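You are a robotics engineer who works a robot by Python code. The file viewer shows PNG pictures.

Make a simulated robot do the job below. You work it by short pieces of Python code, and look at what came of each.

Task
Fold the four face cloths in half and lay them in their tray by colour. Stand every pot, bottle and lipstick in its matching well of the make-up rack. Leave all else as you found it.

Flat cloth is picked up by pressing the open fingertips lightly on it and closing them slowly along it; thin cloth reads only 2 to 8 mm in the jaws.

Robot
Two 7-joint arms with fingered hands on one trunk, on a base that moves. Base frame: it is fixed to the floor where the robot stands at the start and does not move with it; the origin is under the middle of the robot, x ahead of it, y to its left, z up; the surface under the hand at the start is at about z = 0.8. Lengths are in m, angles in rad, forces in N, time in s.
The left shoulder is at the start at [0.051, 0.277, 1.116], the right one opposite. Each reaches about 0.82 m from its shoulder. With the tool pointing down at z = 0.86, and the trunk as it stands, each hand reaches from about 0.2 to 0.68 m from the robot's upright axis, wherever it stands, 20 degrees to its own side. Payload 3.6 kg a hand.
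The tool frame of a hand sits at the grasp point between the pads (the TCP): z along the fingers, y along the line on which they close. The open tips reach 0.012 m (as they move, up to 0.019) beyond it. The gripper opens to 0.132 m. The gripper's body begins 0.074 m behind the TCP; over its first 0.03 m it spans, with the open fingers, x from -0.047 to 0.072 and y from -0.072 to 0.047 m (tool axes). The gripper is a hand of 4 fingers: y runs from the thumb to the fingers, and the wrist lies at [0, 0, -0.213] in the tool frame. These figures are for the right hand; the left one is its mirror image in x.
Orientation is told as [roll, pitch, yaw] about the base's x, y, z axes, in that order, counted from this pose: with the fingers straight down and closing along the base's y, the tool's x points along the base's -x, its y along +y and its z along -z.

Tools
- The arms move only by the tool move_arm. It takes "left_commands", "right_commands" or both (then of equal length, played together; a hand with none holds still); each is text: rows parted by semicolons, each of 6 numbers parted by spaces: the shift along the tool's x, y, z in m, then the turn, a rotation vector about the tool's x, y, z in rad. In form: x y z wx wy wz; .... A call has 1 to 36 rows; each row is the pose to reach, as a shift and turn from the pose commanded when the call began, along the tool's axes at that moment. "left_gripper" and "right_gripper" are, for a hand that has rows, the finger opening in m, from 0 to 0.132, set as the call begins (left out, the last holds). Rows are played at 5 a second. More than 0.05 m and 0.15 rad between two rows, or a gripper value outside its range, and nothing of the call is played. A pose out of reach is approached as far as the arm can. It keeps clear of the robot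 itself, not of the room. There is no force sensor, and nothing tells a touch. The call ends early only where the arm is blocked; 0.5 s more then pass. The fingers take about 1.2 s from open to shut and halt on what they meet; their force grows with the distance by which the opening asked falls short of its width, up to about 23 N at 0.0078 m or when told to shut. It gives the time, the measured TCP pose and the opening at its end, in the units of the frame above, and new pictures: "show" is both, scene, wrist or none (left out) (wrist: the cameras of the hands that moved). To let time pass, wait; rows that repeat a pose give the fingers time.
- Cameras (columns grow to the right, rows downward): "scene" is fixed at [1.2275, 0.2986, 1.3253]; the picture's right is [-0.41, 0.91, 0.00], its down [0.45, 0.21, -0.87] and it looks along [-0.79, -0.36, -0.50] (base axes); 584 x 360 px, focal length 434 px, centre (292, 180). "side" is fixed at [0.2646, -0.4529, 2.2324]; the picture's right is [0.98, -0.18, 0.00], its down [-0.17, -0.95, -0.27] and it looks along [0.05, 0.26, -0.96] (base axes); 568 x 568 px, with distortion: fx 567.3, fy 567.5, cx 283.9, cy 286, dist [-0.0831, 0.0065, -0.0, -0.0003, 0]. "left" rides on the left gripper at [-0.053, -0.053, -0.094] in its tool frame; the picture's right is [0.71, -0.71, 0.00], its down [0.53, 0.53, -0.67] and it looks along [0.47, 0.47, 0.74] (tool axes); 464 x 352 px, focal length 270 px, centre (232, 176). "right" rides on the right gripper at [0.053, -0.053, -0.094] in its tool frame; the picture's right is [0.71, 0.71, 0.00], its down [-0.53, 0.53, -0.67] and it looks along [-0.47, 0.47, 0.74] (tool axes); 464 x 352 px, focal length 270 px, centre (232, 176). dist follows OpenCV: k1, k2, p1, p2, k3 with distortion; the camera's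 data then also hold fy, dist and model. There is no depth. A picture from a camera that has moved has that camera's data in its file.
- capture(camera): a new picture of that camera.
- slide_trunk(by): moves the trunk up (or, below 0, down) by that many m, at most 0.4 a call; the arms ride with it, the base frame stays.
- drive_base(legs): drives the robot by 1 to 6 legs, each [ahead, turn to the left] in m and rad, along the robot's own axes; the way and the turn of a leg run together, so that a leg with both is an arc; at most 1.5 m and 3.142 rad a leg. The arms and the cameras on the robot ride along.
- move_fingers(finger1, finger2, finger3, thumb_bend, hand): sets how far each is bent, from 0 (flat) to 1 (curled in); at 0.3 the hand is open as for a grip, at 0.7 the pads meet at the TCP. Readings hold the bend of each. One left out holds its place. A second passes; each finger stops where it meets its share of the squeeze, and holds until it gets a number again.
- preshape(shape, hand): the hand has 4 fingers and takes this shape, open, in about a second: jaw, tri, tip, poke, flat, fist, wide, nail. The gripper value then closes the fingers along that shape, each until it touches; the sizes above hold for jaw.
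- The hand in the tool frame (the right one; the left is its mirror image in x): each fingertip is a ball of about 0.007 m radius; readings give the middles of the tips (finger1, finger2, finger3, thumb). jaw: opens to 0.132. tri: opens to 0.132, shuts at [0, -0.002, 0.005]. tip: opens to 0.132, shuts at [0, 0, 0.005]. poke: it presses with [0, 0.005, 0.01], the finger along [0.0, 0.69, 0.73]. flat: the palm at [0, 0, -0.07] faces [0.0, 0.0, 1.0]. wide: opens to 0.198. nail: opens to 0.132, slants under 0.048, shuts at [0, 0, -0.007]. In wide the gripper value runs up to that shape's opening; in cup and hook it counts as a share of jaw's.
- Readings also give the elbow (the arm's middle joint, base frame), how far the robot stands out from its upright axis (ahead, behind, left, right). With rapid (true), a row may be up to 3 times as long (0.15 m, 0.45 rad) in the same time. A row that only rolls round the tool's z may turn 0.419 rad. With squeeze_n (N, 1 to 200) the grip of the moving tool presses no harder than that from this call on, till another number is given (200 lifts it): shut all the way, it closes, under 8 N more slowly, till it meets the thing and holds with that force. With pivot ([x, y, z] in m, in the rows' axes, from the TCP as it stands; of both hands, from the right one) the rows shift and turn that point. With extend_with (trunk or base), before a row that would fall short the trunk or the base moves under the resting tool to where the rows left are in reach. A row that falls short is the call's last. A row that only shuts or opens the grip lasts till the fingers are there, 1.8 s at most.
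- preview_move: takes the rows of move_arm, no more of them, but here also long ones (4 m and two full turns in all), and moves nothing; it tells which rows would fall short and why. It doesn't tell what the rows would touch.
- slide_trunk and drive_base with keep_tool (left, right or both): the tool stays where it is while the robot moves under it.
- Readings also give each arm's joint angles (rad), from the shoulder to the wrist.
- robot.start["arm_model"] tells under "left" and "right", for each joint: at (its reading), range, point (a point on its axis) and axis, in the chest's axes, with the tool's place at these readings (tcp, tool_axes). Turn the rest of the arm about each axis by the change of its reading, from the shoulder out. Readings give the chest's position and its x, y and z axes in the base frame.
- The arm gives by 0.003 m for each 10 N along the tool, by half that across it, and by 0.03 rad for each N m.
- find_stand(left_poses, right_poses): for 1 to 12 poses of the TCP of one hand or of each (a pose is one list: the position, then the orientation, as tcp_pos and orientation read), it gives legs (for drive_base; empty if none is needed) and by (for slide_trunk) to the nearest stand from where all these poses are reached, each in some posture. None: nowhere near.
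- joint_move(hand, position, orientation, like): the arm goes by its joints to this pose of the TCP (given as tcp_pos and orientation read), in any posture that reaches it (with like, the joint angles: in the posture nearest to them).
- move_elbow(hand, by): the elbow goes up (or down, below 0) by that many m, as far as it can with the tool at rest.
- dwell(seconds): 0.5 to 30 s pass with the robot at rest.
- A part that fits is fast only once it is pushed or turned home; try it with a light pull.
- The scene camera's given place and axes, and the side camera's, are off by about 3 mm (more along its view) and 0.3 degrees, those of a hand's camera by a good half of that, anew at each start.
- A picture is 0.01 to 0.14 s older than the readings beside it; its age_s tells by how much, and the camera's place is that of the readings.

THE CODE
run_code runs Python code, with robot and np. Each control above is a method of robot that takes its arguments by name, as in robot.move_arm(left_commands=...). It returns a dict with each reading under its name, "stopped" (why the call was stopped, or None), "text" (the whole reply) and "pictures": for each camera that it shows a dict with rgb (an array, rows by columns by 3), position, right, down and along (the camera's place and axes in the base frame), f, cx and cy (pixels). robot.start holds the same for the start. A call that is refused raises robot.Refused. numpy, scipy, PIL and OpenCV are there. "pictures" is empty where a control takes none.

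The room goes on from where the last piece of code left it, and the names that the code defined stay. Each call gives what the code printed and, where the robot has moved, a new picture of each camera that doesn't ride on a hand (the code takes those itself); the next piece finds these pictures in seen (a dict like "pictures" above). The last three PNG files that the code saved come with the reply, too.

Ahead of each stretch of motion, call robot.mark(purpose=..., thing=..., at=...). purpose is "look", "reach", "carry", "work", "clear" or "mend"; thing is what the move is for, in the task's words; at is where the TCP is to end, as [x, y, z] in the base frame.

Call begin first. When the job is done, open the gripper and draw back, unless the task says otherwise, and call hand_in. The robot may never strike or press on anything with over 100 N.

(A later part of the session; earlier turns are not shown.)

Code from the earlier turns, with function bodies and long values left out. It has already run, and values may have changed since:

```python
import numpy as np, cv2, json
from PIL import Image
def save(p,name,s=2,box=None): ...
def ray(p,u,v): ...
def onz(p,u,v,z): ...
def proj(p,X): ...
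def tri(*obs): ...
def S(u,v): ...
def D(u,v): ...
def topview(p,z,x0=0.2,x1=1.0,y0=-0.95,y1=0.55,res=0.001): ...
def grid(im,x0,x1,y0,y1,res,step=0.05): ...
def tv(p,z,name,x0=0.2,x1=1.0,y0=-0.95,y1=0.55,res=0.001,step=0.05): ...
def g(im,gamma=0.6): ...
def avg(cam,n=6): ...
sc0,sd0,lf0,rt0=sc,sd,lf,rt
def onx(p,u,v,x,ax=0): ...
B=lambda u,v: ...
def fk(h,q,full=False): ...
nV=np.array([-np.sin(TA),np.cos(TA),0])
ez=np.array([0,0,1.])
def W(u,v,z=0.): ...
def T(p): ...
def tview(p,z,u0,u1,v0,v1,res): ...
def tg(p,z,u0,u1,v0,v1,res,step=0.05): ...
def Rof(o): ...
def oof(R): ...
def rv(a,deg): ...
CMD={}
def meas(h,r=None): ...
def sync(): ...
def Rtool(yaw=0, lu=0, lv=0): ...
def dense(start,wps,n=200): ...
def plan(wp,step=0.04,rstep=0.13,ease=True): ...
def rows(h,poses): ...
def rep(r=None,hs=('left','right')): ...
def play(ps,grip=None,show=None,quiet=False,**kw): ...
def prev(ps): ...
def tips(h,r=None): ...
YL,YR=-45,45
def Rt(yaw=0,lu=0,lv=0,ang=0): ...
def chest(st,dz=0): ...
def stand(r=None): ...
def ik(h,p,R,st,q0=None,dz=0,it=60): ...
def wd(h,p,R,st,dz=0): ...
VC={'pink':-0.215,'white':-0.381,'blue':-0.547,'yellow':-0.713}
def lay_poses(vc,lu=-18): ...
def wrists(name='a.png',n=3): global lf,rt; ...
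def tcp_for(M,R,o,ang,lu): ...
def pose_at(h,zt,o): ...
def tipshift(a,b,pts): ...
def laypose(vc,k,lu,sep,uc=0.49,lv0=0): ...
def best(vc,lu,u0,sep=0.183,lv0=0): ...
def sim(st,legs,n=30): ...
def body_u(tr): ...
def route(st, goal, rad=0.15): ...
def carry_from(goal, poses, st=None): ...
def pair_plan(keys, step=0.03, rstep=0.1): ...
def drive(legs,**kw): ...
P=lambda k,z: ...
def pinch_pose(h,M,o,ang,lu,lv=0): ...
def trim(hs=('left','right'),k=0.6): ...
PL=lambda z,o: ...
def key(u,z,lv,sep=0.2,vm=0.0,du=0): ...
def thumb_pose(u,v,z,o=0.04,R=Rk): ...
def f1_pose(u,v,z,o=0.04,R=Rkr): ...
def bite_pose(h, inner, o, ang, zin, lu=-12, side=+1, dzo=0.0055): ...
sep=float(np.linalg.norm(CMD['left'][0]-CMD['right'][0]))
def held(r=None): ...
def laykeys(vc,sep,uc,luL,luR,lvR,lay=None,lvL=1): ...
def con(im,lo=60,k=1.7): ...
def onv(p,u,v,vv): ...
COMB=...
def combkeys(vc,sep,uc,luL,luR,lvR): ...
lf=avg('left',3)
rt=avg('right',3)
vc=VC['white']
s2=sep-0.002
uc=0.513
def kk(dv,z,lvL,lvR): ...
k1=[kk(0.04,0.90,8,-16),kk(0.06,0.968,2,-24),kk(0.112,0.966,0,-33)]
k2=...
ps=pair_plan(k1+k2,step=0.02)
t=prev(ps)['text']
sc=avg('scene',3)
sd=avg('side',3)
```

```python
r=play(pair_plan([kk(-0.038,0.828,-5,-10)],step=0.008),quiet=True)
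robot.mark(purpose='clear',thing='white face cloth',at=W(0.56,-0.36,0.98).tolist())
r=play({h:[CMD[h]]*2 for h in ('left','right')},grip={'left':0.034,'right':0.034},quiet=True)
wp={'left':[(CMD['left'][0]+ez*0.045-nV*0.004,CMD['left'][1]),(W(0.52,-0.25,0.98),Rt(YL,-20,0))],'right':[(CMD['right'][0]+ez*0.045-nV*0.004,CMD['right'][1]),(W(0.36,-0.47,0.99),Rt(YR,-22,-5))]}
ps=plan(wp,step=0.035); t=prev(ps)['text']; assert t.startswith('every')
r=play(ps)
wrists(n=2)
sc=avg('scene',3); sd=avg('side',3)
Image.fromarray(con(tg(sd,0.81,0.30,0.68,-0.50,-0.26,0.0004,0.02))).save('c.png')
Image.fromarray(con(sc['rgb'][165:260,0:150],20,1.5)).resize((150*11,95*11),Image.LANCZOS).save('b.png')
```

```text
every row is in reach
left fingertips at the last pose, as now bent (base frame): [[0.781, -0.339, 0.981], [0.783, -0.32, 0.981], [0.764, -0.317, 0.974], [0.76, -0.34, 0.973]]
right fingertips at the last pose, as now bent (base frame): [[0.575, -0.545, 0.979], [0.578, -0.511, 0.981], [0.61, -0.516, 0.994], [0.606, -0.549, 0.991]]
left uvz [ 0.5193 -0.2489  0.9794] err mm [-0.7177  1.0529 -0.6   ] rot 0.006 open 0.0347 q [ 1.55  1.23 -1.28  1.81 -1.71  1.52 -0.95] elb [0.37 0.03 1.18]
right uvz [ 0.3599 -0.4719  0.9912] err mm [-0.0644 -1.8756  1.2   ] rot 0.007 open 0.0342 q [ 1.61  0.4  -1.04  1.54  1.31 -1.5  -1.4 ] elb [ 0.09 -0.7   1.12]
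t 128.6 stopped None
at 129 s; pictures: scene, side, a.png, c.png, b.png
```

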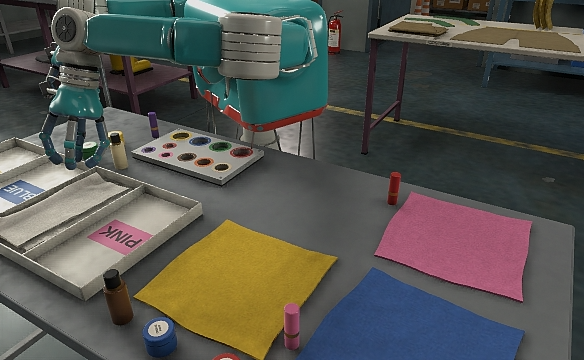

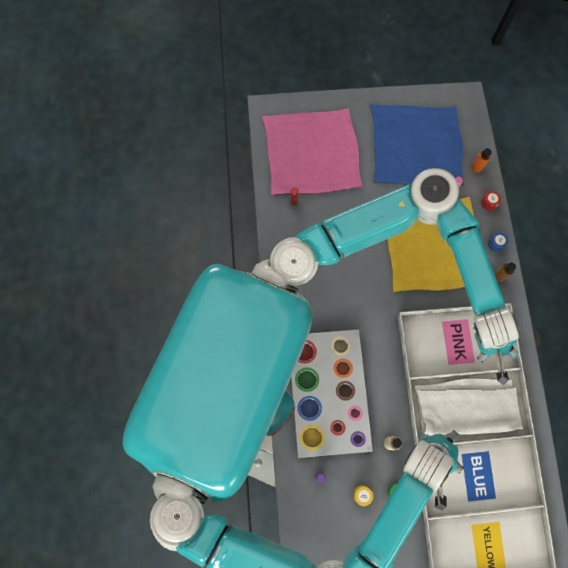

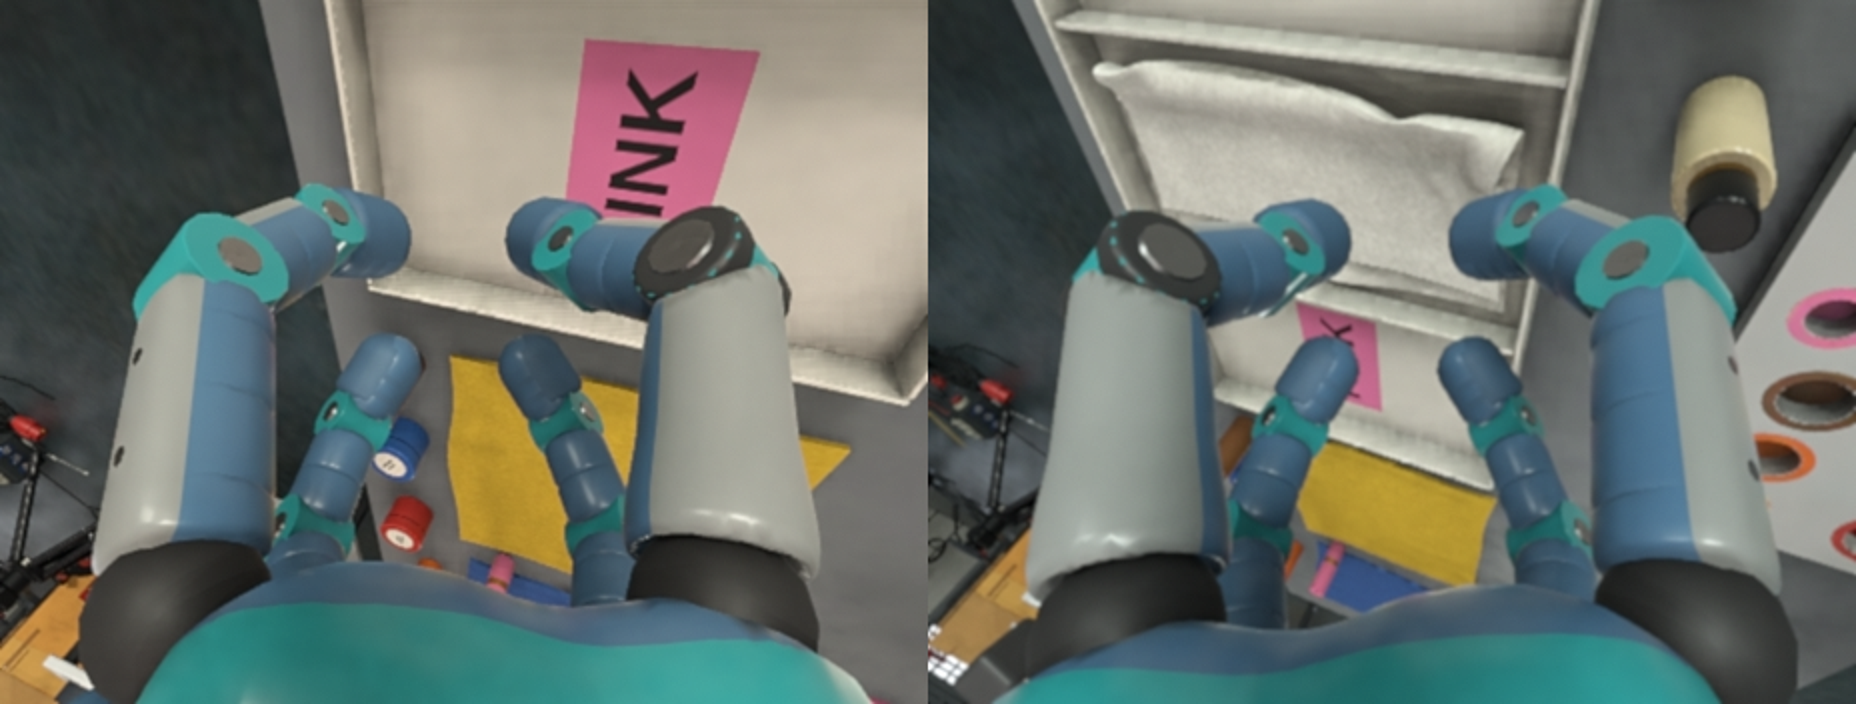

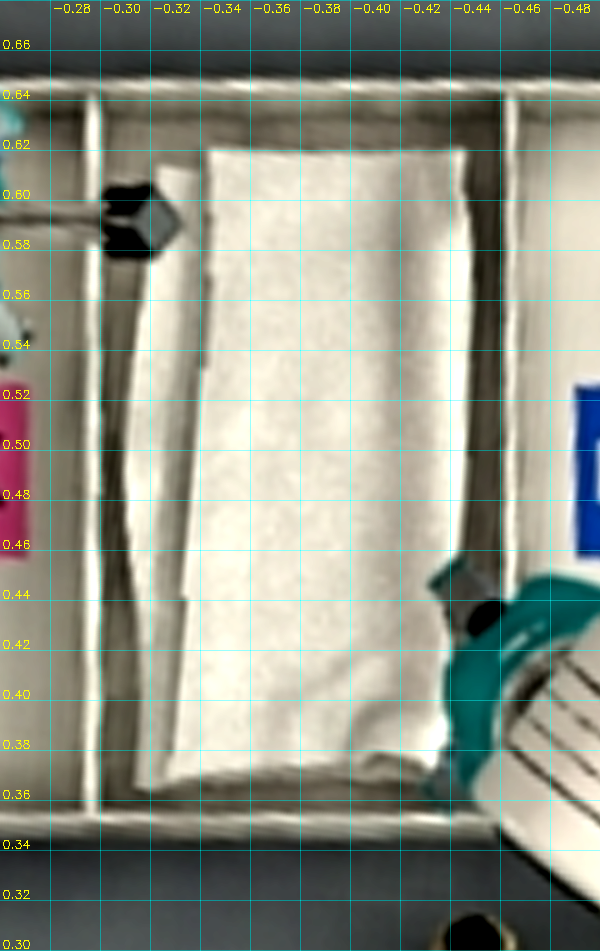

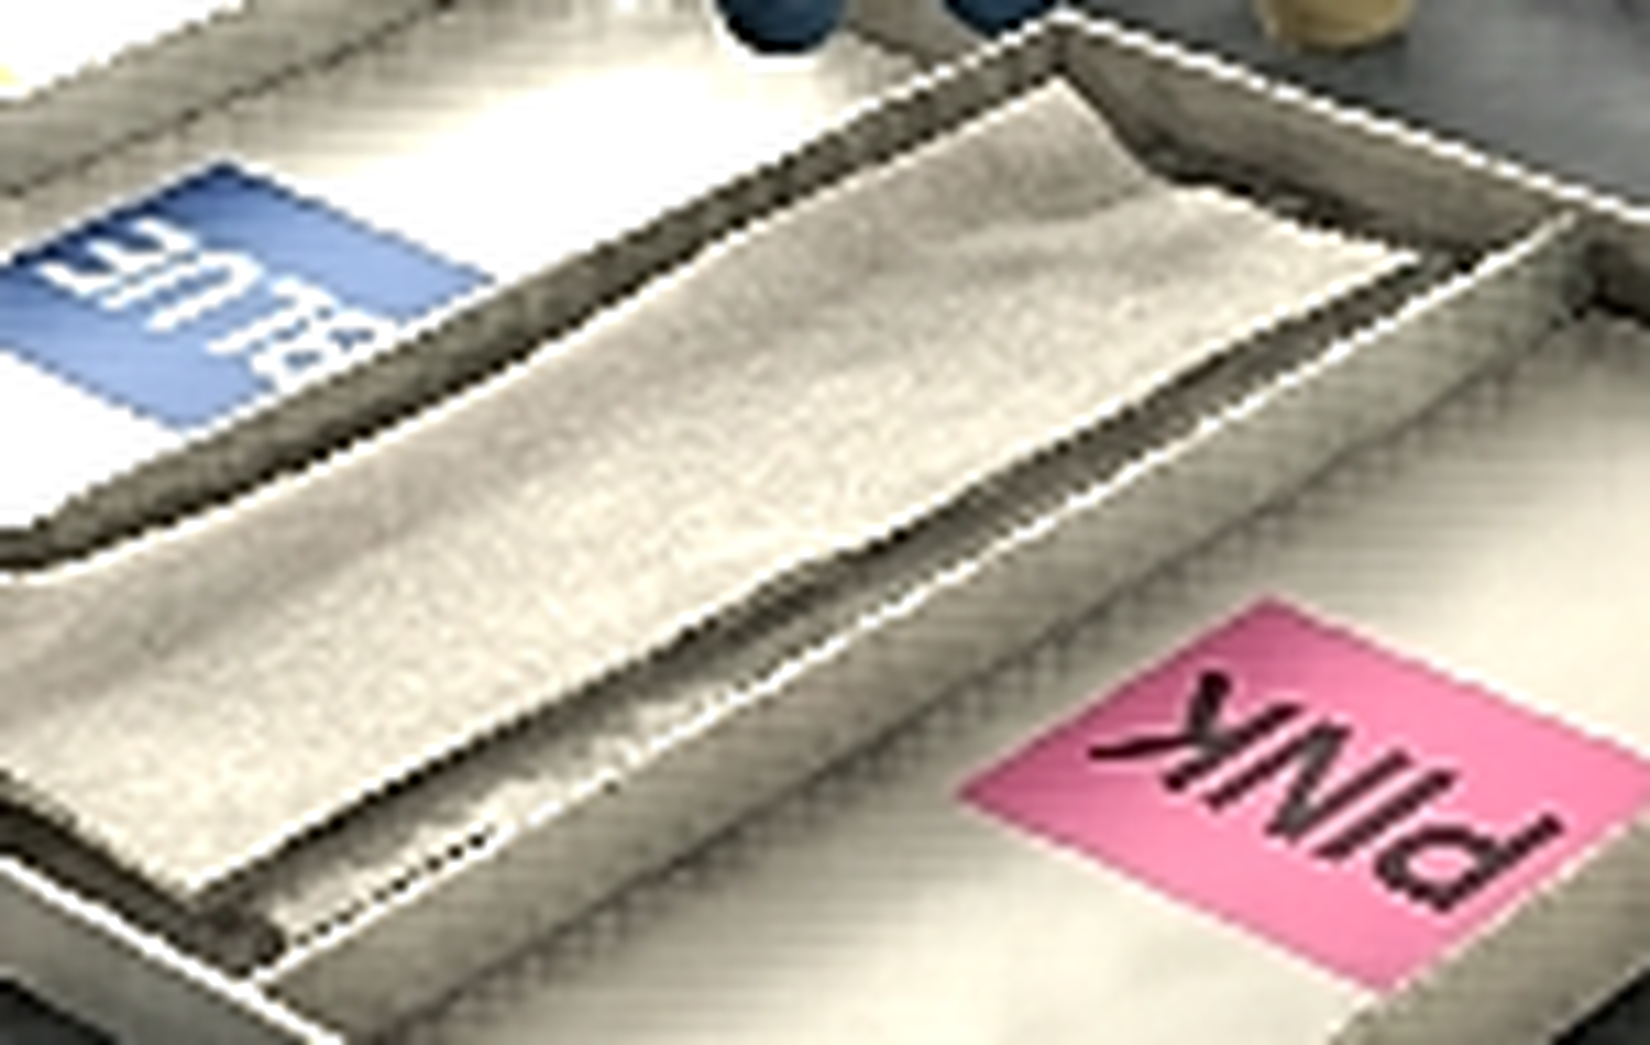

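```python
sdN=avg('side',6)
def outline(p,col,z=0.804,box=(0.0,0.66,-0.12,0.55),res=0.0005):
    im=tview(p,z,*box,res); hsv=cv2.cvtColor(im,cv2.COLOR_RGB2HSV).astype(int); H,Sa,V=hsv[...,0],hsv[...,1],hsv[...,2]
    m={'pink':(H>155)&(H<176)&(Sa>60)&(V>110),'blue':(H>100)&(H<118)&(Sa>95)&(V>90),'yellow':(H>18)&(H<32)&(Sa>105)&(V>130)}[col]
    m=cv2.morphologyEx(m.astype(np.uint8),cv2.MORPH_OPEN,np.ones((5,5),np.uint8))
    n,lab,stt,_=cv2.connectedComponentsWithStats(m); m=lab==(1+np.argmax(stt[1:,4]))
    def vr(u): i=int(round((box[1]-u)/res)); j=np.where(m[i])[0]; return (box[3]-j.max()*res,box[3]-j.min()*res)
    def ur(v): j=int(round((box[3]-v)/res)); i=np.where(m[:,j])[0]; return (box[1]-i.max()*res,box[1]-i.min()*res)
    return vr,ur
for col,p,us,vs in (('pink',sdN,(0.06,0.08,0.12,0.17,0.22,0.26,0.285),(0.25,0.30,0.355,0.41,0.47)),('yellow',sd0,(0.355,0.38,0.42,0.47,0.52,0.56,0.585),(-0.05,-0.03,0.0,0.055,0.11,0.15,0.17)),('blue',sd0,(0.365,0.38,0.42,0.47,0.52,0.56,0.58),(0.26,0.28,0.32,0.355,0.40,0.44,0.46))):
    vr,ur=outline(p,col); print(col)
    print(' v-range by u',[(u,)+tuple(np.round(vr(u)+(np.mean(vr(u)),),3).tolist()) for u in us]); print(' u-range by v',[(v,)+tuple(np.round(ur(v)+(np.mean(ur(v)),),3).tolist()) for v in vs])
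def route_back(st,goal,rad=0.15):
    l=route(np.array(goal,float),st,rad); return [[-a,-t] for a,t in l[::-1]]
legs=route_back(stand(),(-0.345,0.385,-20),0.2); tr=sim(stand(),legs); print(legs,tr[-1],[round(body_u(tr[i:i+1]),3) for i in range(0,40,4)])
```

```text
pink
 v-range by u [(0.06, 0.233, 0.482, 0.357), (0.08, 0.233, 0.482, 0.358), (0.12, 0.243, 0.483, 0.363), (0.17, 0.227, 0.483, 0.355), (0.22, 0.23, 0.483, 0.356), (0.26, 0.232, 0.485, 0.359), (0.285, 0.235, 0.488, 0.361)]
 u-range by v [(0.25, 0.046, 0.299, 0.173), (0.3, 0.049, 0.299, 0.174), (0.355, 0.046, 0.303, 0.175), (0.41, 0.046, 0.298, 0.172), (0.47, 0.038, 0.293, 0.165)]
yellow
 v-range by u [(0.355, -0.068, 0.182, 0.057), (0.38, -0.067, 0.181, 0.057), (0.42, -0.069, 0.182, 0.056), (0.47, -0.074, 0.181, 0.054), (0.52, -0.072, 0.179, 0.053), (0.56, -0.068, 0.18, 0.056), (0.585, -0.066, 0.184, 0.059)]
 u-range by v [(-0.05, 0.344, 0.596, 0.47), (-0.03, 0.347, 0.595, 0.471), (0.0, 0.349, 0.598, 0.473), (0.055, 0.347, 0.603, 0.475), (0.11, 0.349, 0.598, 0.473), (0.15, 0.346, 0.594, 0.47), (0.17, 0.341, 0.594, 0.468)]
blue
 v-range by u [(0.365, 0.243, 0.494, 0.368), (0.38, 0.241, 0.491, 0.366), (0.42, 0.234, 0.488, 0.361), (0.47, 0.226, 0.482, 0.354), (0.52, 0.224, 0.474, 0.349), (0.56, 0.246, 0.47, 0.358), (0.58, 0.25, 0.47, 0.36)]
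 u-range by v [(0.26, 0.335, 0.584, 0.46), (0.28, 0.34, 0.588, 0.464), (0.32, 0.346, 0.598, 0.472), (0.355, 0.348, 0.602, 0.475), (0.4, 0.353, 0.602, 0.477), (0.44, 0.357, 0.603, 0.48), (0.46, 0.357, 0.604, 0.48)]
[[-0.16376646968312017, -0.8188323484156008], [-0.5639745075416296, -0.0], [-0.0, 0.959282730653058]] [ -0.345   0.385 -20.   ] [np.float64(0.01), np.float64(0.005), np.float64(0.0), np.float64(-0.005), np.float64(-0.01), np.float64(-0.015), np.float64(-0.02), np.float64(-0.024), np.float64(-0.04), np.float64(-0.06)]
at 129 s; pictures: none, as the robot has not moved
```

```python
legs=route_back(stand(),(-0.345,0.385,-20),0.25); print(legs)
robot.mark(purpose='reach',thing='pink face cloth',at=W(0.29,0.36,0.84).tolist())
r=drive(legs); rep()
wrists(n=2)
```

```text
[[-0.2122707111512252, -0.8490828446049008], [-0.5201335671385041, -0.0], [-0.0, 0.989533226842358]]
stand [ -0.3633   0.3404 -20.0258] stopped None t 136.8 chest [-0.0378, 0.3445, 1.0943]
left uvz [0.2439 0.4669 0.9803] err mm [0. 0. 0.] rot 0.000 open 0.0347 q [ 1.55  1.23 -1.28  1.8  -1.71  1.52 -0.95] elb [0.06 0.72 1.18]
right uvz [0.1164 0.227  0.9921] err mm [0. 0. 0.] rot 0.000 open 0.0342 q [ 1.61  0.4  -1.04  1.53  1.31 -1.51 -1.4 ] elb [-0.11 -0.04  1.13]
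t 136.8 stopped None
at 137 s; pictures: scene, side, a.png
```

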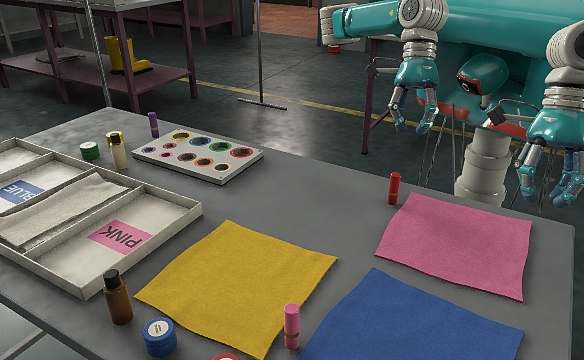

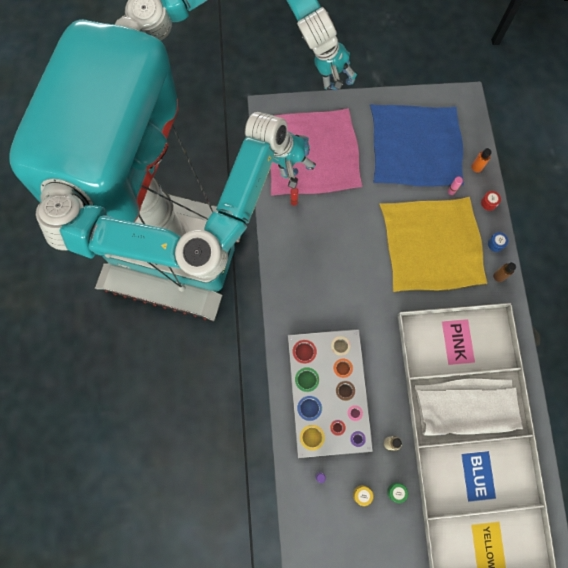

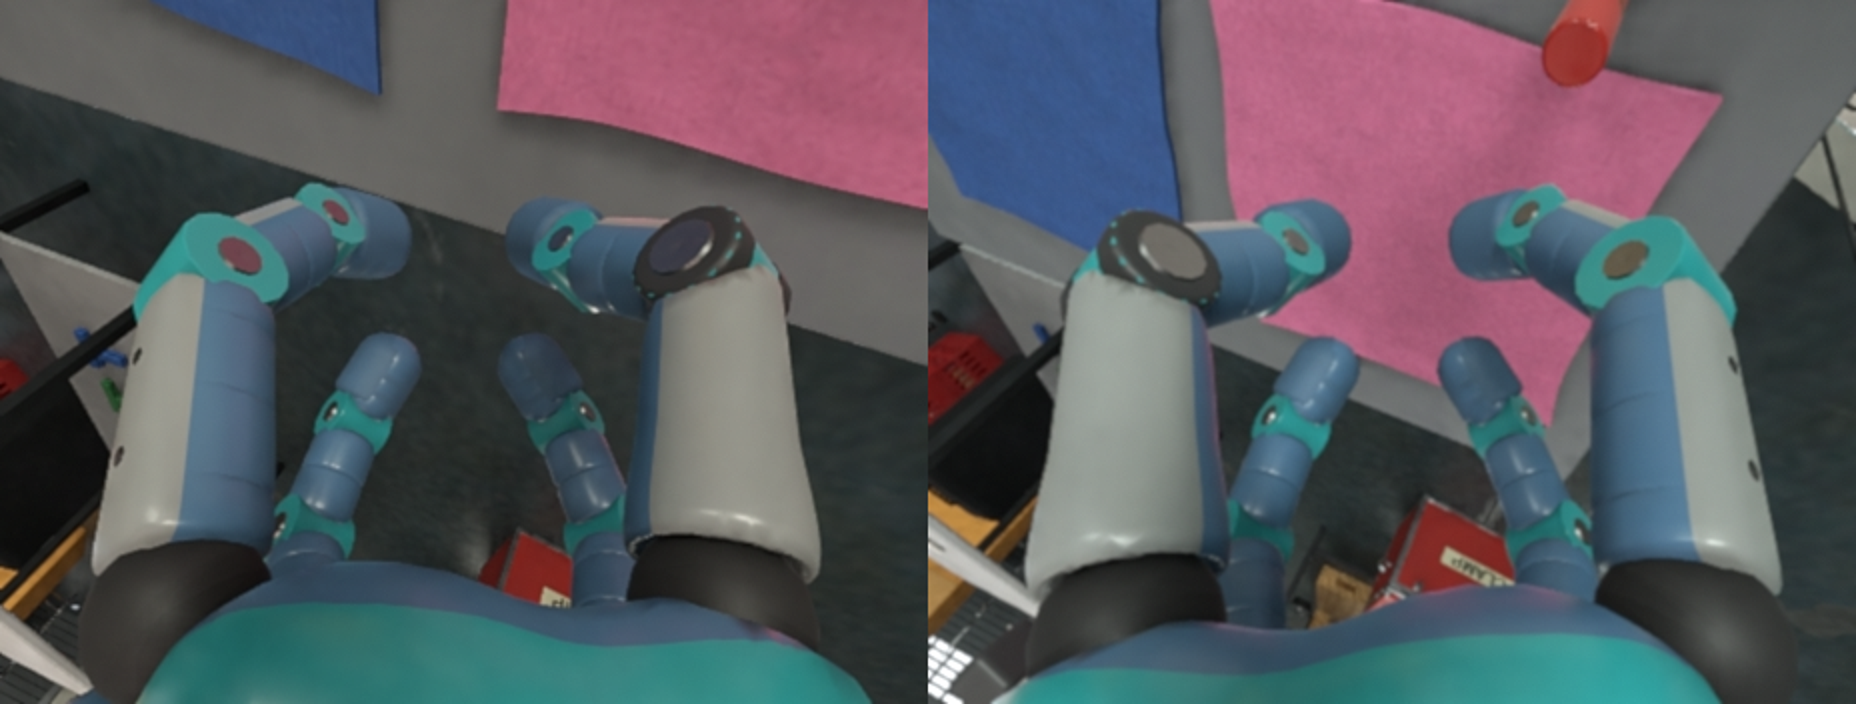

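```python
Image.fromarray(np.concatenate([tg(p,0.804,0.0,0.36,0.18,0.54,0.0004,0.02) for p in (lf,rt)],1)).save('a.png')
PK={'left':(0.257,0.361),'right':(0.073,0.360)}; PA=0.0; O0=0.092
def pk(h,z,o,lu=-15): return pinch_pose(h,W(*PK[h],z),o,PA,lu)
ps=plan({h:[pk(h,0.85,O0),pk(h,0.807,O0),pk(h,0.807,0.02)] for h in PK}); prev(ps);
```

```text
right hand would fall short: row 5, 6, 7, 8 (row 5: the arm would meet the robot's body; short by 0.003 m and 0.0 rad; the last pose is in reach with the trunk moved by -0.25 m; with extend_with the robot looks for a place from which the rows are in reach)
left fingertips at the last pose, as now bent (base frame): [[0.597, 0.287, 0.814], [0.6, 0.32, 0.814], [0.567, 0.324, 0.805], [0.564, 0.29, 0.805]]
right fingertips at the last pose, as now bent (base frame): [[0.382, 0.306, 0.805], [0.385, 0.34, 0.805], [0.418, 0.337, 0.814], [0.414, 0.303, 0.814]]
at 137 s; pictures: scene, side, a.png
```

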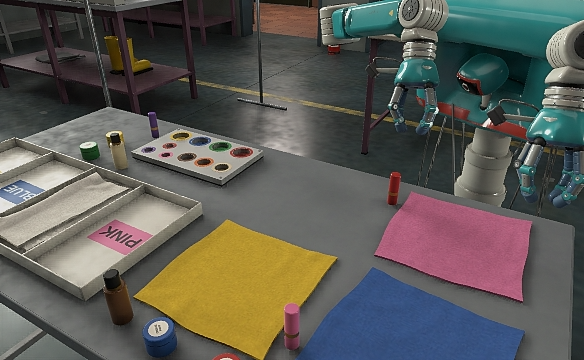

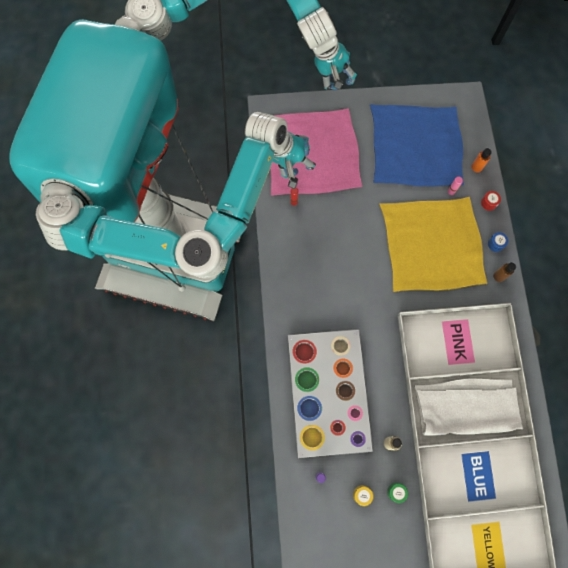

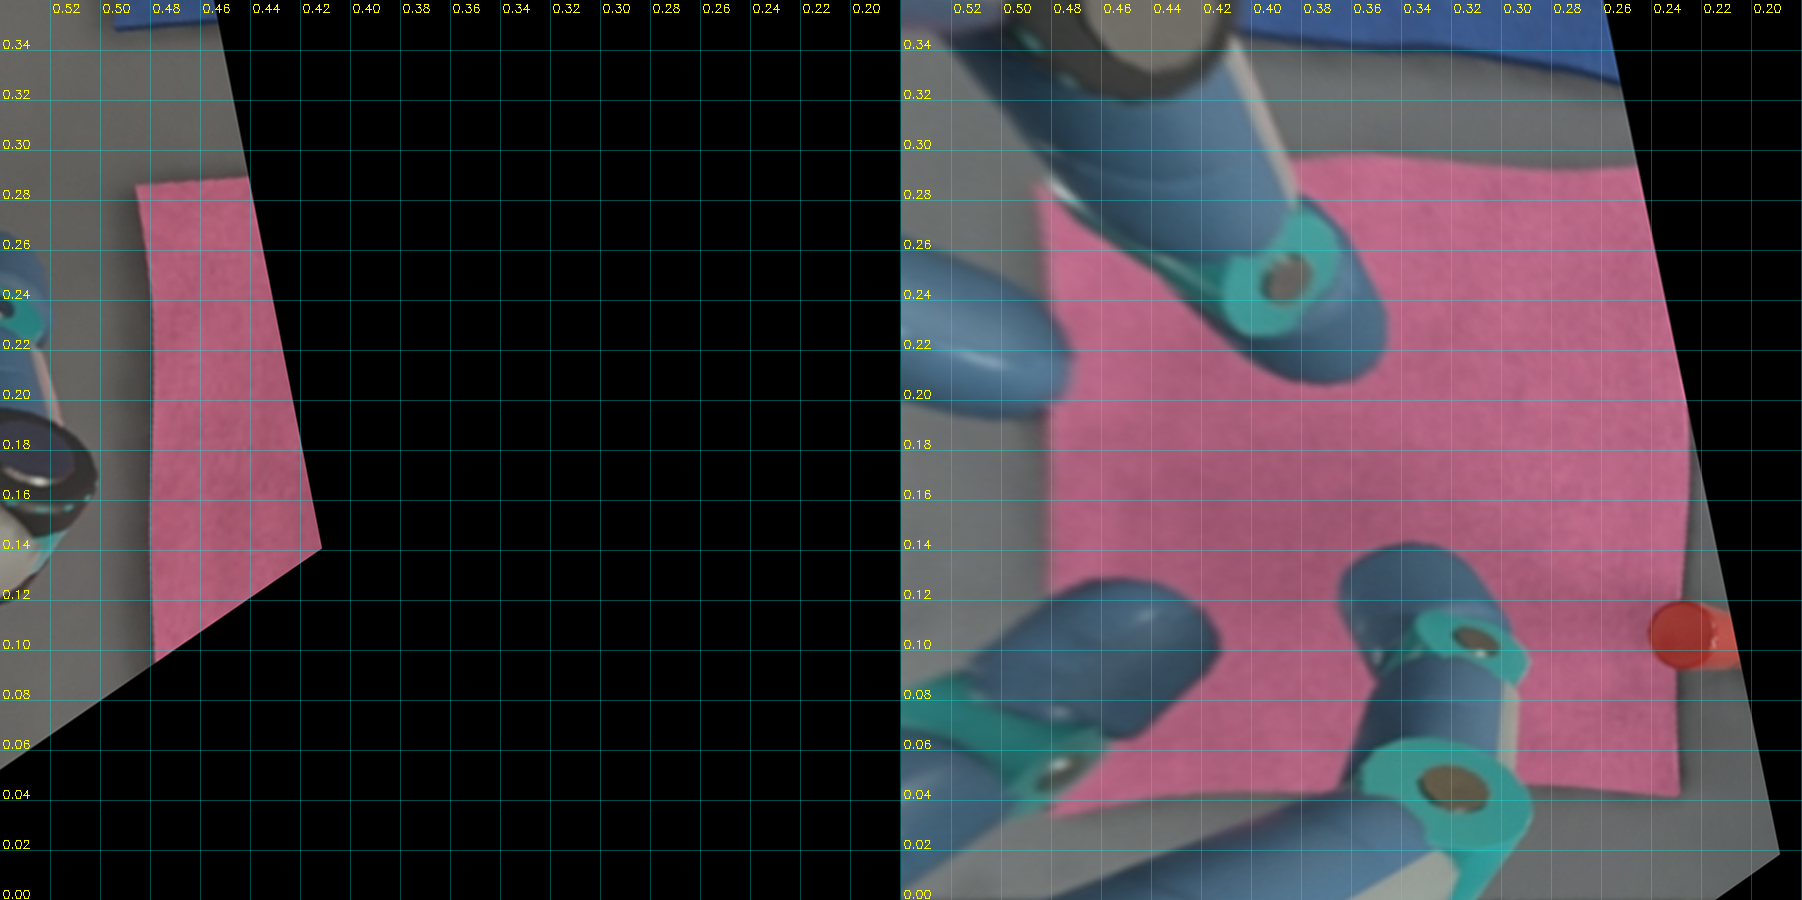

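```python
PK={'left':(0.255,0.3585),'right':(0.072,0.358)}
for luR in (-18,-20,-23):
    LU={'left':-17,'right':luR}
    ps=plan({h:[pk(h,0.85,O0,LU[h]),pk(h,0.807,O0,LU[h]),pk(h,0.807,0.02,LU[h]),pk(h,0.9,0.02,LU[h])] for h in PK})
    t=robot.preview_move(**{h+'_commands':rows(h,p) for h,p in ps.items()})['text']; print(luR,t[:140])
    if t.startswith('every'): break
```

```text
-18 right hand would fall short: row 5, 6, 7 (row 5: the arm would meet the robot's body; short by 0.005 m and 0.0 rad; another posture of the a
-20 right hand would fall short: row 6 (row 6: the arm would meet the robot's body; short by 0.037 m and 0.017 rad; another posture of the arm r
-23 right hand would fall short: row 6 (row 6: the arm would meet the robot's body; short by 0.013 m and 0.0 rad; another posture of the arm rea
at 137 s; pictures: scene, side
```

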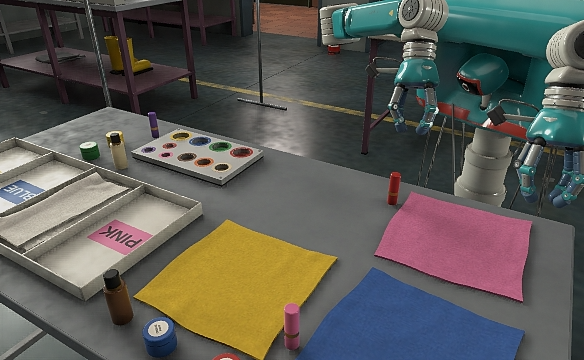

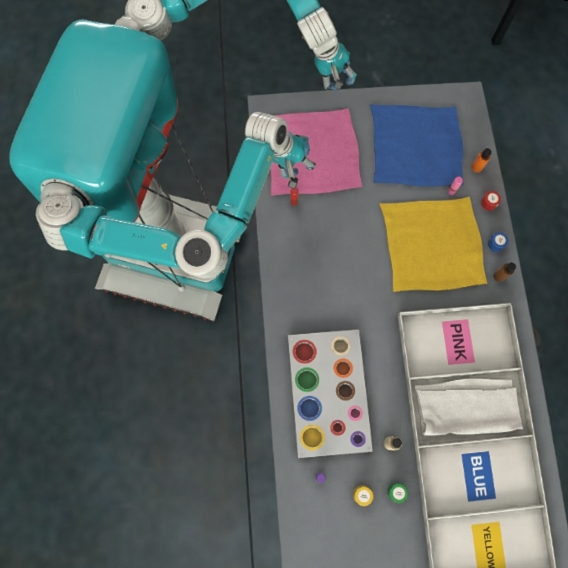

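```python
r=drive([[0.015,float(np.radians(11))]])
LU={'left':-16,'right':-16}
ps=plan({h:[pk(h,0.85,O0,LU[h]),pk(h,0.807,O0,LU[h]),pk(h,0.807,0.02,LU[h]),pk(h,0.9,0.02,LU[h])] for h in PK}); t=prev(ps)['text']; assert t.startswith('every')
wp={'left':[pk('left',0.90,O0,-16),pk('left',0.828,O0,-16)],'right':[pk('right',0.92,O0,-16),pk('right',0.828,O0,-16)]}
r=play(plan(wp),grip={h:O0 for h in PK},squeeze_n=10)
for h in PK: print(tips(h).round(4).tolist())
wrists(n=1)
```

```text
stand [-0.3498  0.3274 -8.4521] stopped None t 138.1 chest [-0.0233, 0.3296, 1.093]
every row is in reach
left fingertips at the last pose, as now bent (base frame): [[0.595, 0.284, 0.908], [0.598, 0.318, 0.908], [0.566, 0.321, 0.898], [0.563, 0.287, 0.898]]
right fingertips at the last pose, as now bent (base frame): [[0.38, 0.304, 0.899], [0.384, 0.338, 0.898], [0.416, 0.335, 0.908], [0.413, 0.301, 0.908]]
left uvz [0.2907 0.3594 0.8425] err mm [ 1.0885  0.8614 -0.6363] rot 0.006 open 0.0912 q [ 1.5   0.5  -1.38  1.09 -1.82  1.29 -1.28] elb [0.06 0.59 1.09]
right uvz [0.1076 0.3576 0.8426] err mm [ 0.9615 -0.4356 -0.5363] rot 0.004 open 0.0901 q [ 1.5   0.11 -1.28  1.37  1.12 -1.51 -0.96] elb [-0.03  0.08  1.06]
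t 140.6 stopped None
[[0.3272, 0.3214, 0.8475], [0.3269, 0.3962, 0.8478], [0.2568, 0.397, 0.8265], [0.2555, 0.3221, 0.8269]]
[[0.0732, 0.3198, 0.826], [0.0732, 0.3938, 0.8271], [0.1448, 0.3942, 0.8473], [0.1449, 0.3196, 0.8475]]
at 141 s; pictures: scene, side, a.png
```

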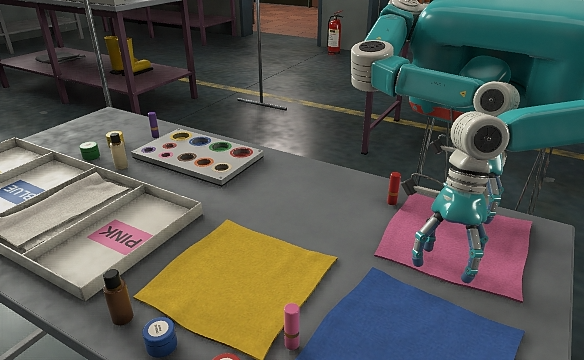

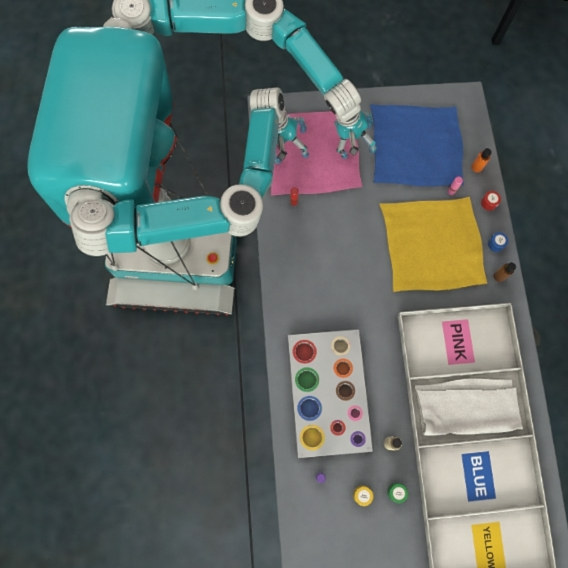

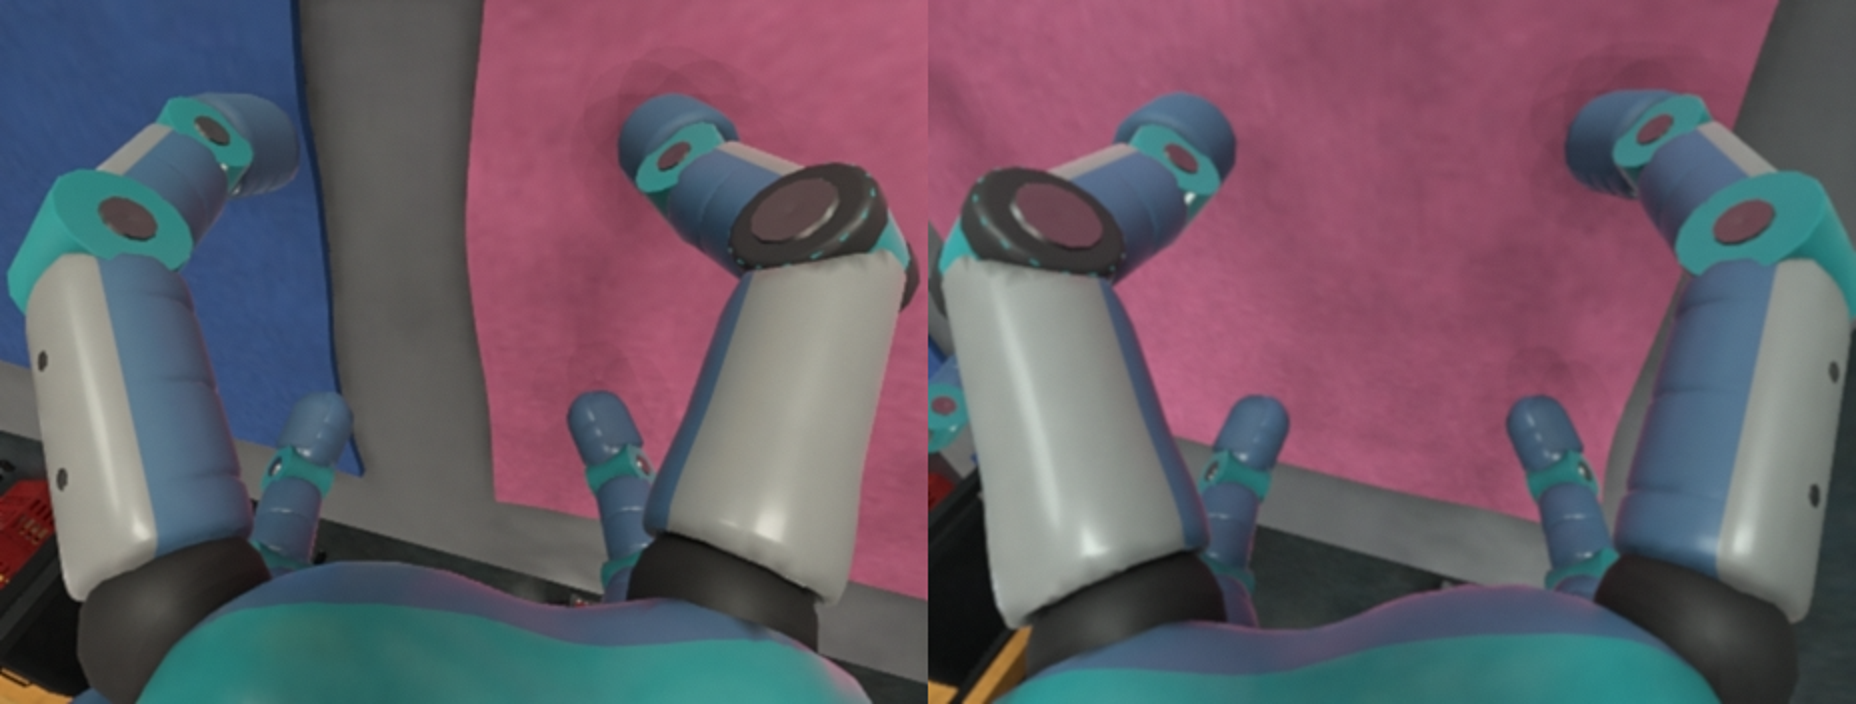

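```python
trim(k=0.5)
robot.mark(purpose='work',thing='pink face cloth',at=pk('left',0.807,0.02,-16)[0].tolist())
ZP=0.8068
r=play(plan({h:[pk(h,ZP,O0,LU[h])] for h in PK},step=0.011))
for h in PK: print(tips(h)[:,2].round(4).tolist())
for o in (0.074,0.056,0.04):
    r=play({h:[pk(h,ZP,o,LU[h])] for h in PK},grip={h:o for h in PK},quiet=True)
    for h in PK: print(h,r[h+'_opening'],tips(h).round(4).tolist())
wrists(n=1)
save(g(avg('scene',2)['rgb'],0.9),'b.png',7,(360,170,560,320))
```

```text
left uvz [0.289  0.3568 0.8248] err mm [-0.6632 -1.7253  2.8637] rot 0.007 open 0.0912 q [ 1.47  0.48 -1.39  1.06 -1.83  1.26 -1.29] elb [0.05 0.58 1.08]
right uvz [0.1065 0.3581 0.8259] err mm [-0.1926  0.0522  3.9637] rot 0.002 open 0.0899 q [ 1.48  0.09 -1.3   1.36  1.1  -1.48 -0.96] elb [-0.03  0.08  1.05]
t 141.3 stopped None
[0.8297, 0.8302, 0.81, 0.8091]
[0.8106, 0.8103, 0.8307, 0.8309]
left 0.0832 [[0.3161, 0.3231, 0.8284], [0.3159, 0.3894, 0.8286], [0.2513, 0.3907, 0.8106], [0.2515, 0.3227, 0.8092]]
right 0.0801 [[0.07, 0.3232, 0.8102], [0.0706, 0.3911, 0.8105], [0.1343, 0.3906, 0.8285], [0.1336, 0.3254, 0.8282]]
left 0.0621 [[0.3027, 0.3324, 0.8243], [0.3028, 0.3819, 0.8249], [0.2513, 0.3841, 0.8105], [0.2519, 0.3302, 0.8111]]
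right 0.0633 [[0.0682, 0.3293, 0.8112], [0.0689, 0.3846, 0.8108], [0.122, 0.3844, 0.8256], [0.1204, 0.3313, 0.8261]]
left 0.0404 [[0.282, 0.3452, 0.8213], [0.2822, 0.3675, 0.8198], [0.2597, 0.3706, 0.8138], [0.2571, 0.3406, 0.8116]]
right 0.0456 [[0.0684, 0.3358, 0.8082], [0.069, 0.3788, 0.809], [0.1086, 0.377, 0.8188], [0.1084, 0.3384, 0.8201]]
at 144 s; pictures: scene, side, a.png, b.png
```

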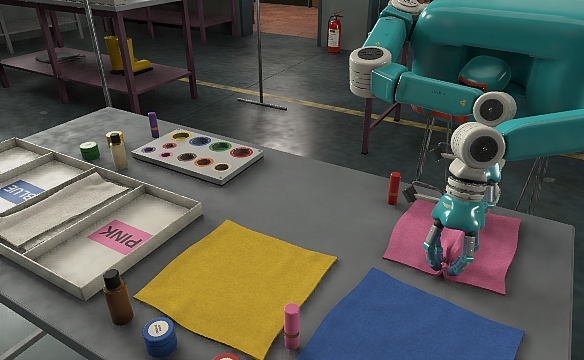

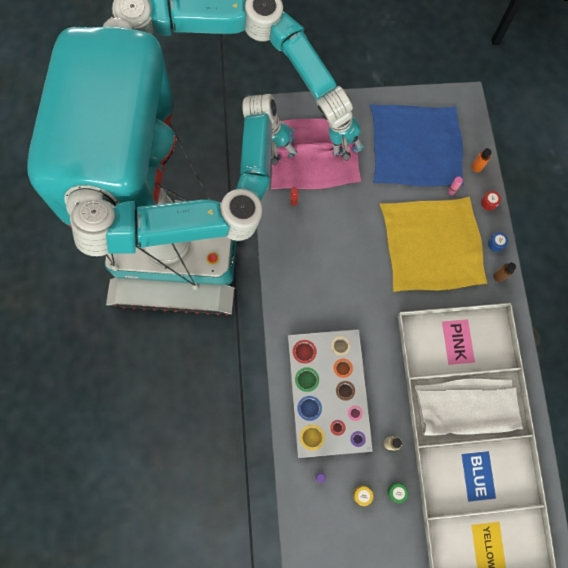

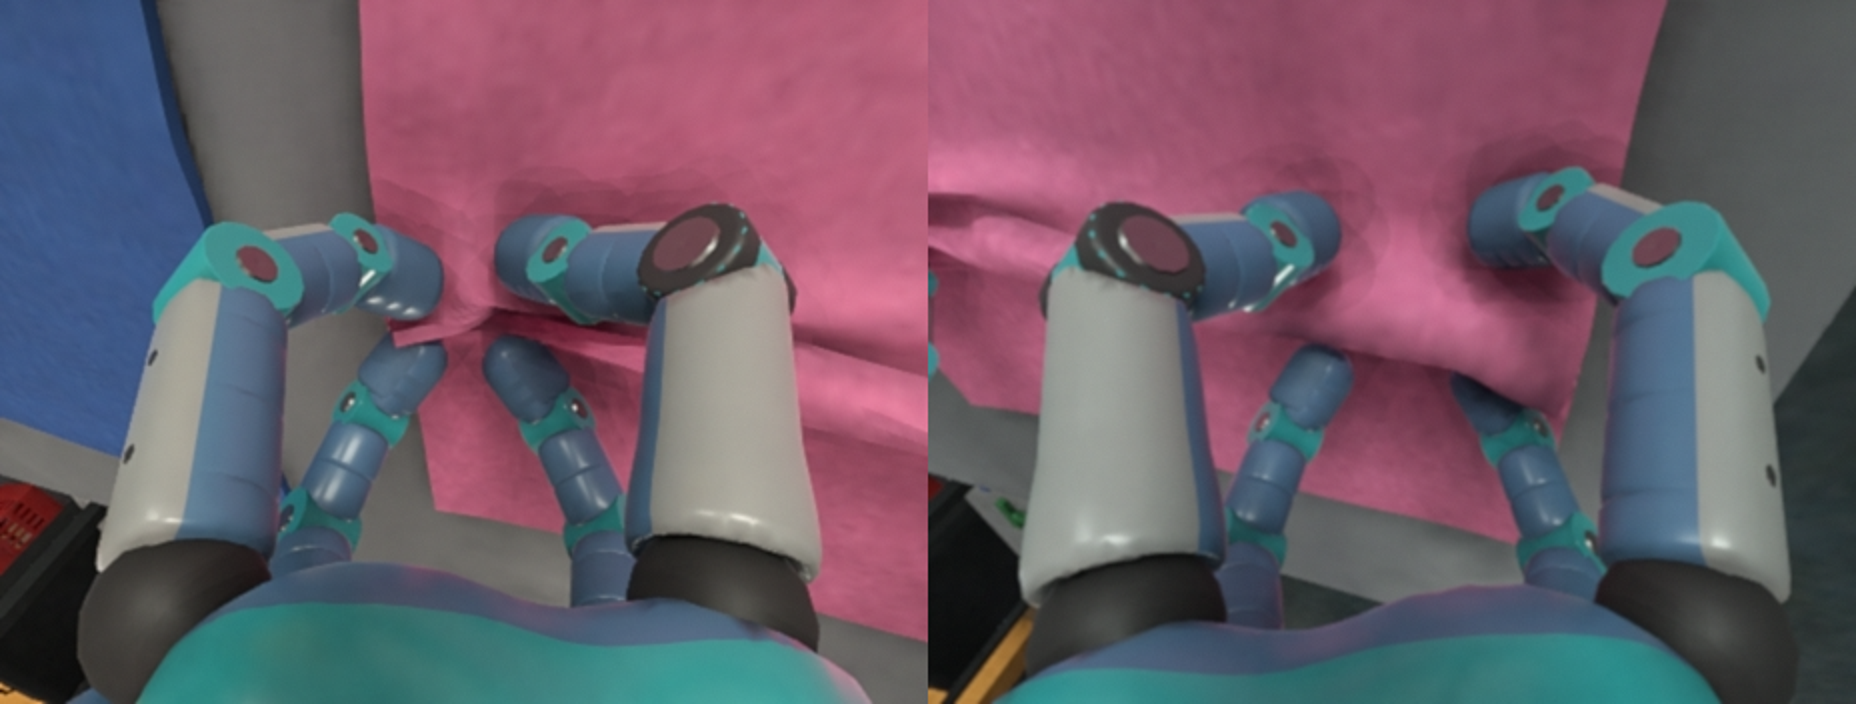

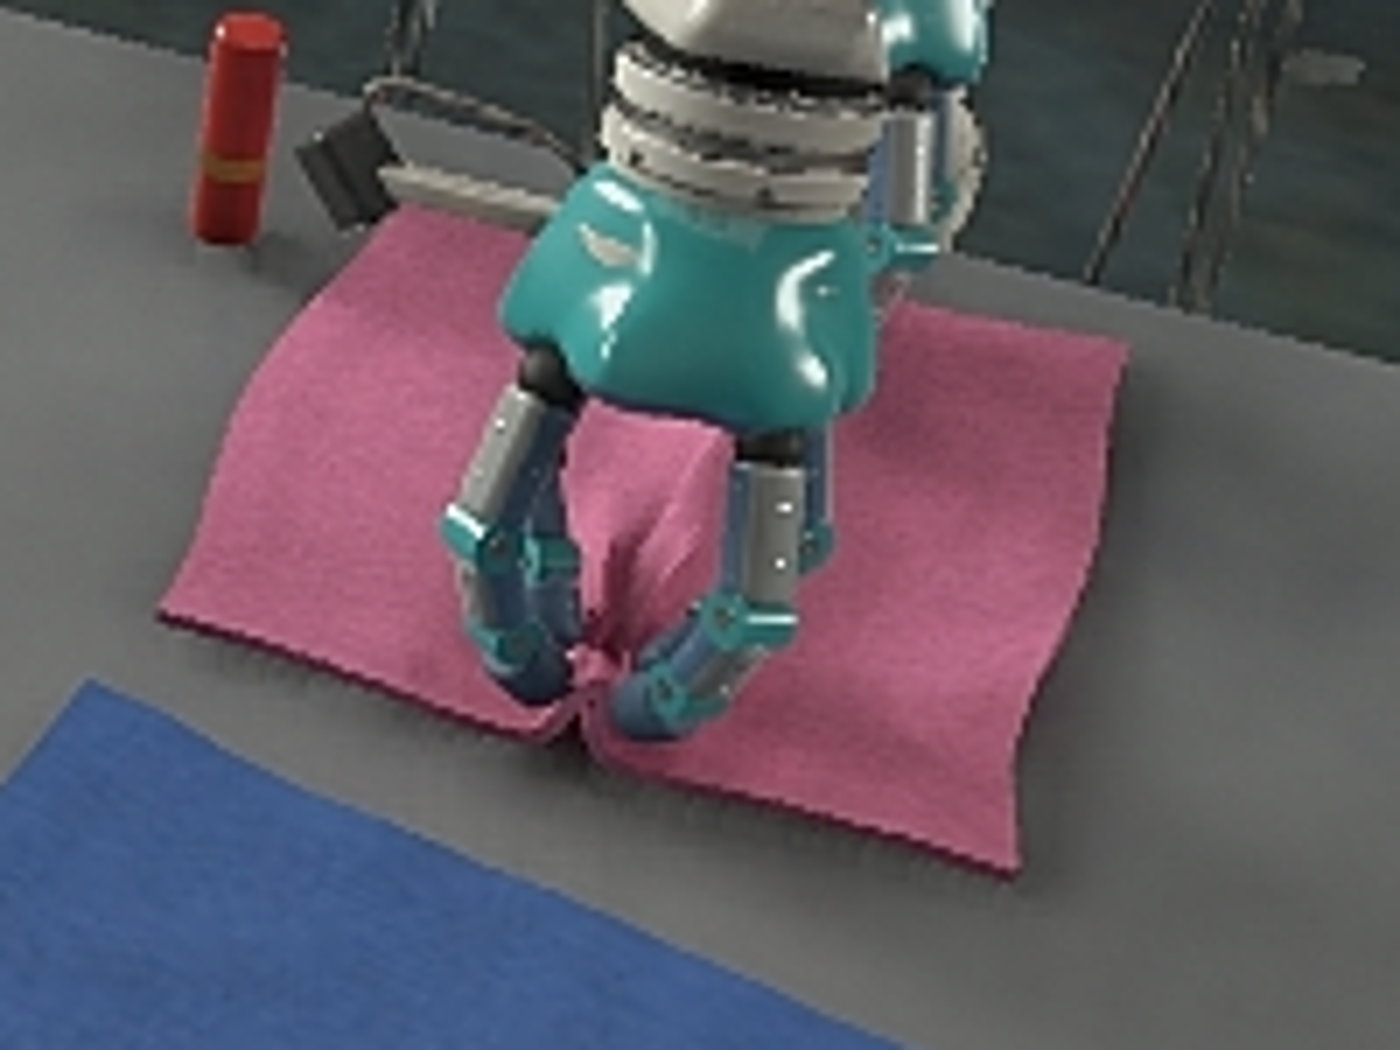

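```python
r=play({h:[pk(h,0.8075,0.026,LU[h])] for h in PK},grip={h:0.026 for h in PK},quiet=True)
r=play({h:[pk(h,0.8085,0.018,LU[h])]*3 for h in PK},grip={h:0.0 for h in PK},quiet=True)
for h in PK: print(h,r[h+'_opening'],tips(h).round(4).tolist())
wrists('c.png',1)
def liftkeys(dz,lu,slack=0.0015,ang=0):
    pl,pr=CMD['left'][0],CMD['right'][0]; e=(pl-pr)/np.linalg.norm(pl-pr)
    return [{'left':(pl+ez*0.05-e*slack,CMD['left'][1]),'right':(pr+ez*0.05+e*slack,CMD['right'][1])},
      {'left':(pl+ez*dz-e*slack,Rt(YL,lu,0,ang)),'right':(pr+ez*dz+e*slack,Rt(YR,lu,0,ang))}]
ps=pair_plan(liftkeys(0.15,-19),step=0.025); t=prev(ps)['text']; assert t.startswith('every')
r=play(ps)
wrists(n=1)
save(g(avg('scene',1)['rgb'],0.9),'b.png',7,(360,120,560,280))
```

```text
left 0.0219 [[0.2727, 0.3494, 0.8166], [0.272, 0.3643, 0.8178], [0.2552, 0.3663, 0.8125], [0.2557, 0.3476, 0.8117]]
right 0.0216 [[0.074, 0.35, 0.8114], [0.0741, 0.367, 0.8118], [0.0894, 0.3669, 0.8171], [0.091, 0.35, 0.8166]]
every row is in reach
left fingertips at the last pose, as now bent (base frame): [[0.584, 0.294, 0.966], [0.584, 0.309, 0.967], [0.57, 0.312, 0.961], [0.567, 0.293, 0.96]]
right fingertips at the last pose, as now bent (base frame): [[0.389, 0.312, 0.961], [0.391, 0.329, 0.961], [0.406, 0.327, 0.967], [0.405, 0.31, 0.968]]
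left uvz [0.263  0.3574 0.9686] err mm [-0.004  -1.0995  2.1752] rot 0.006 open 0.0204 q [ 1.67  0.65 -1.3   1.32 -1.74  1.47 -1.18] elb [0.05 0.61 1.16]
right uvz [0.0821 0.3577 0.9672] err mm [-0.9316 -0.2757  0.7752] rot 0.004 open 0.0216 q [ 1.69  0.18 -1.12  1.54  1.26 -1.7  -0.87] elb [-0.03  0.07  1.13]
t 147.9 stopped None
at 149 s; pictures: scene, side, c.png, a.png, b.png
```

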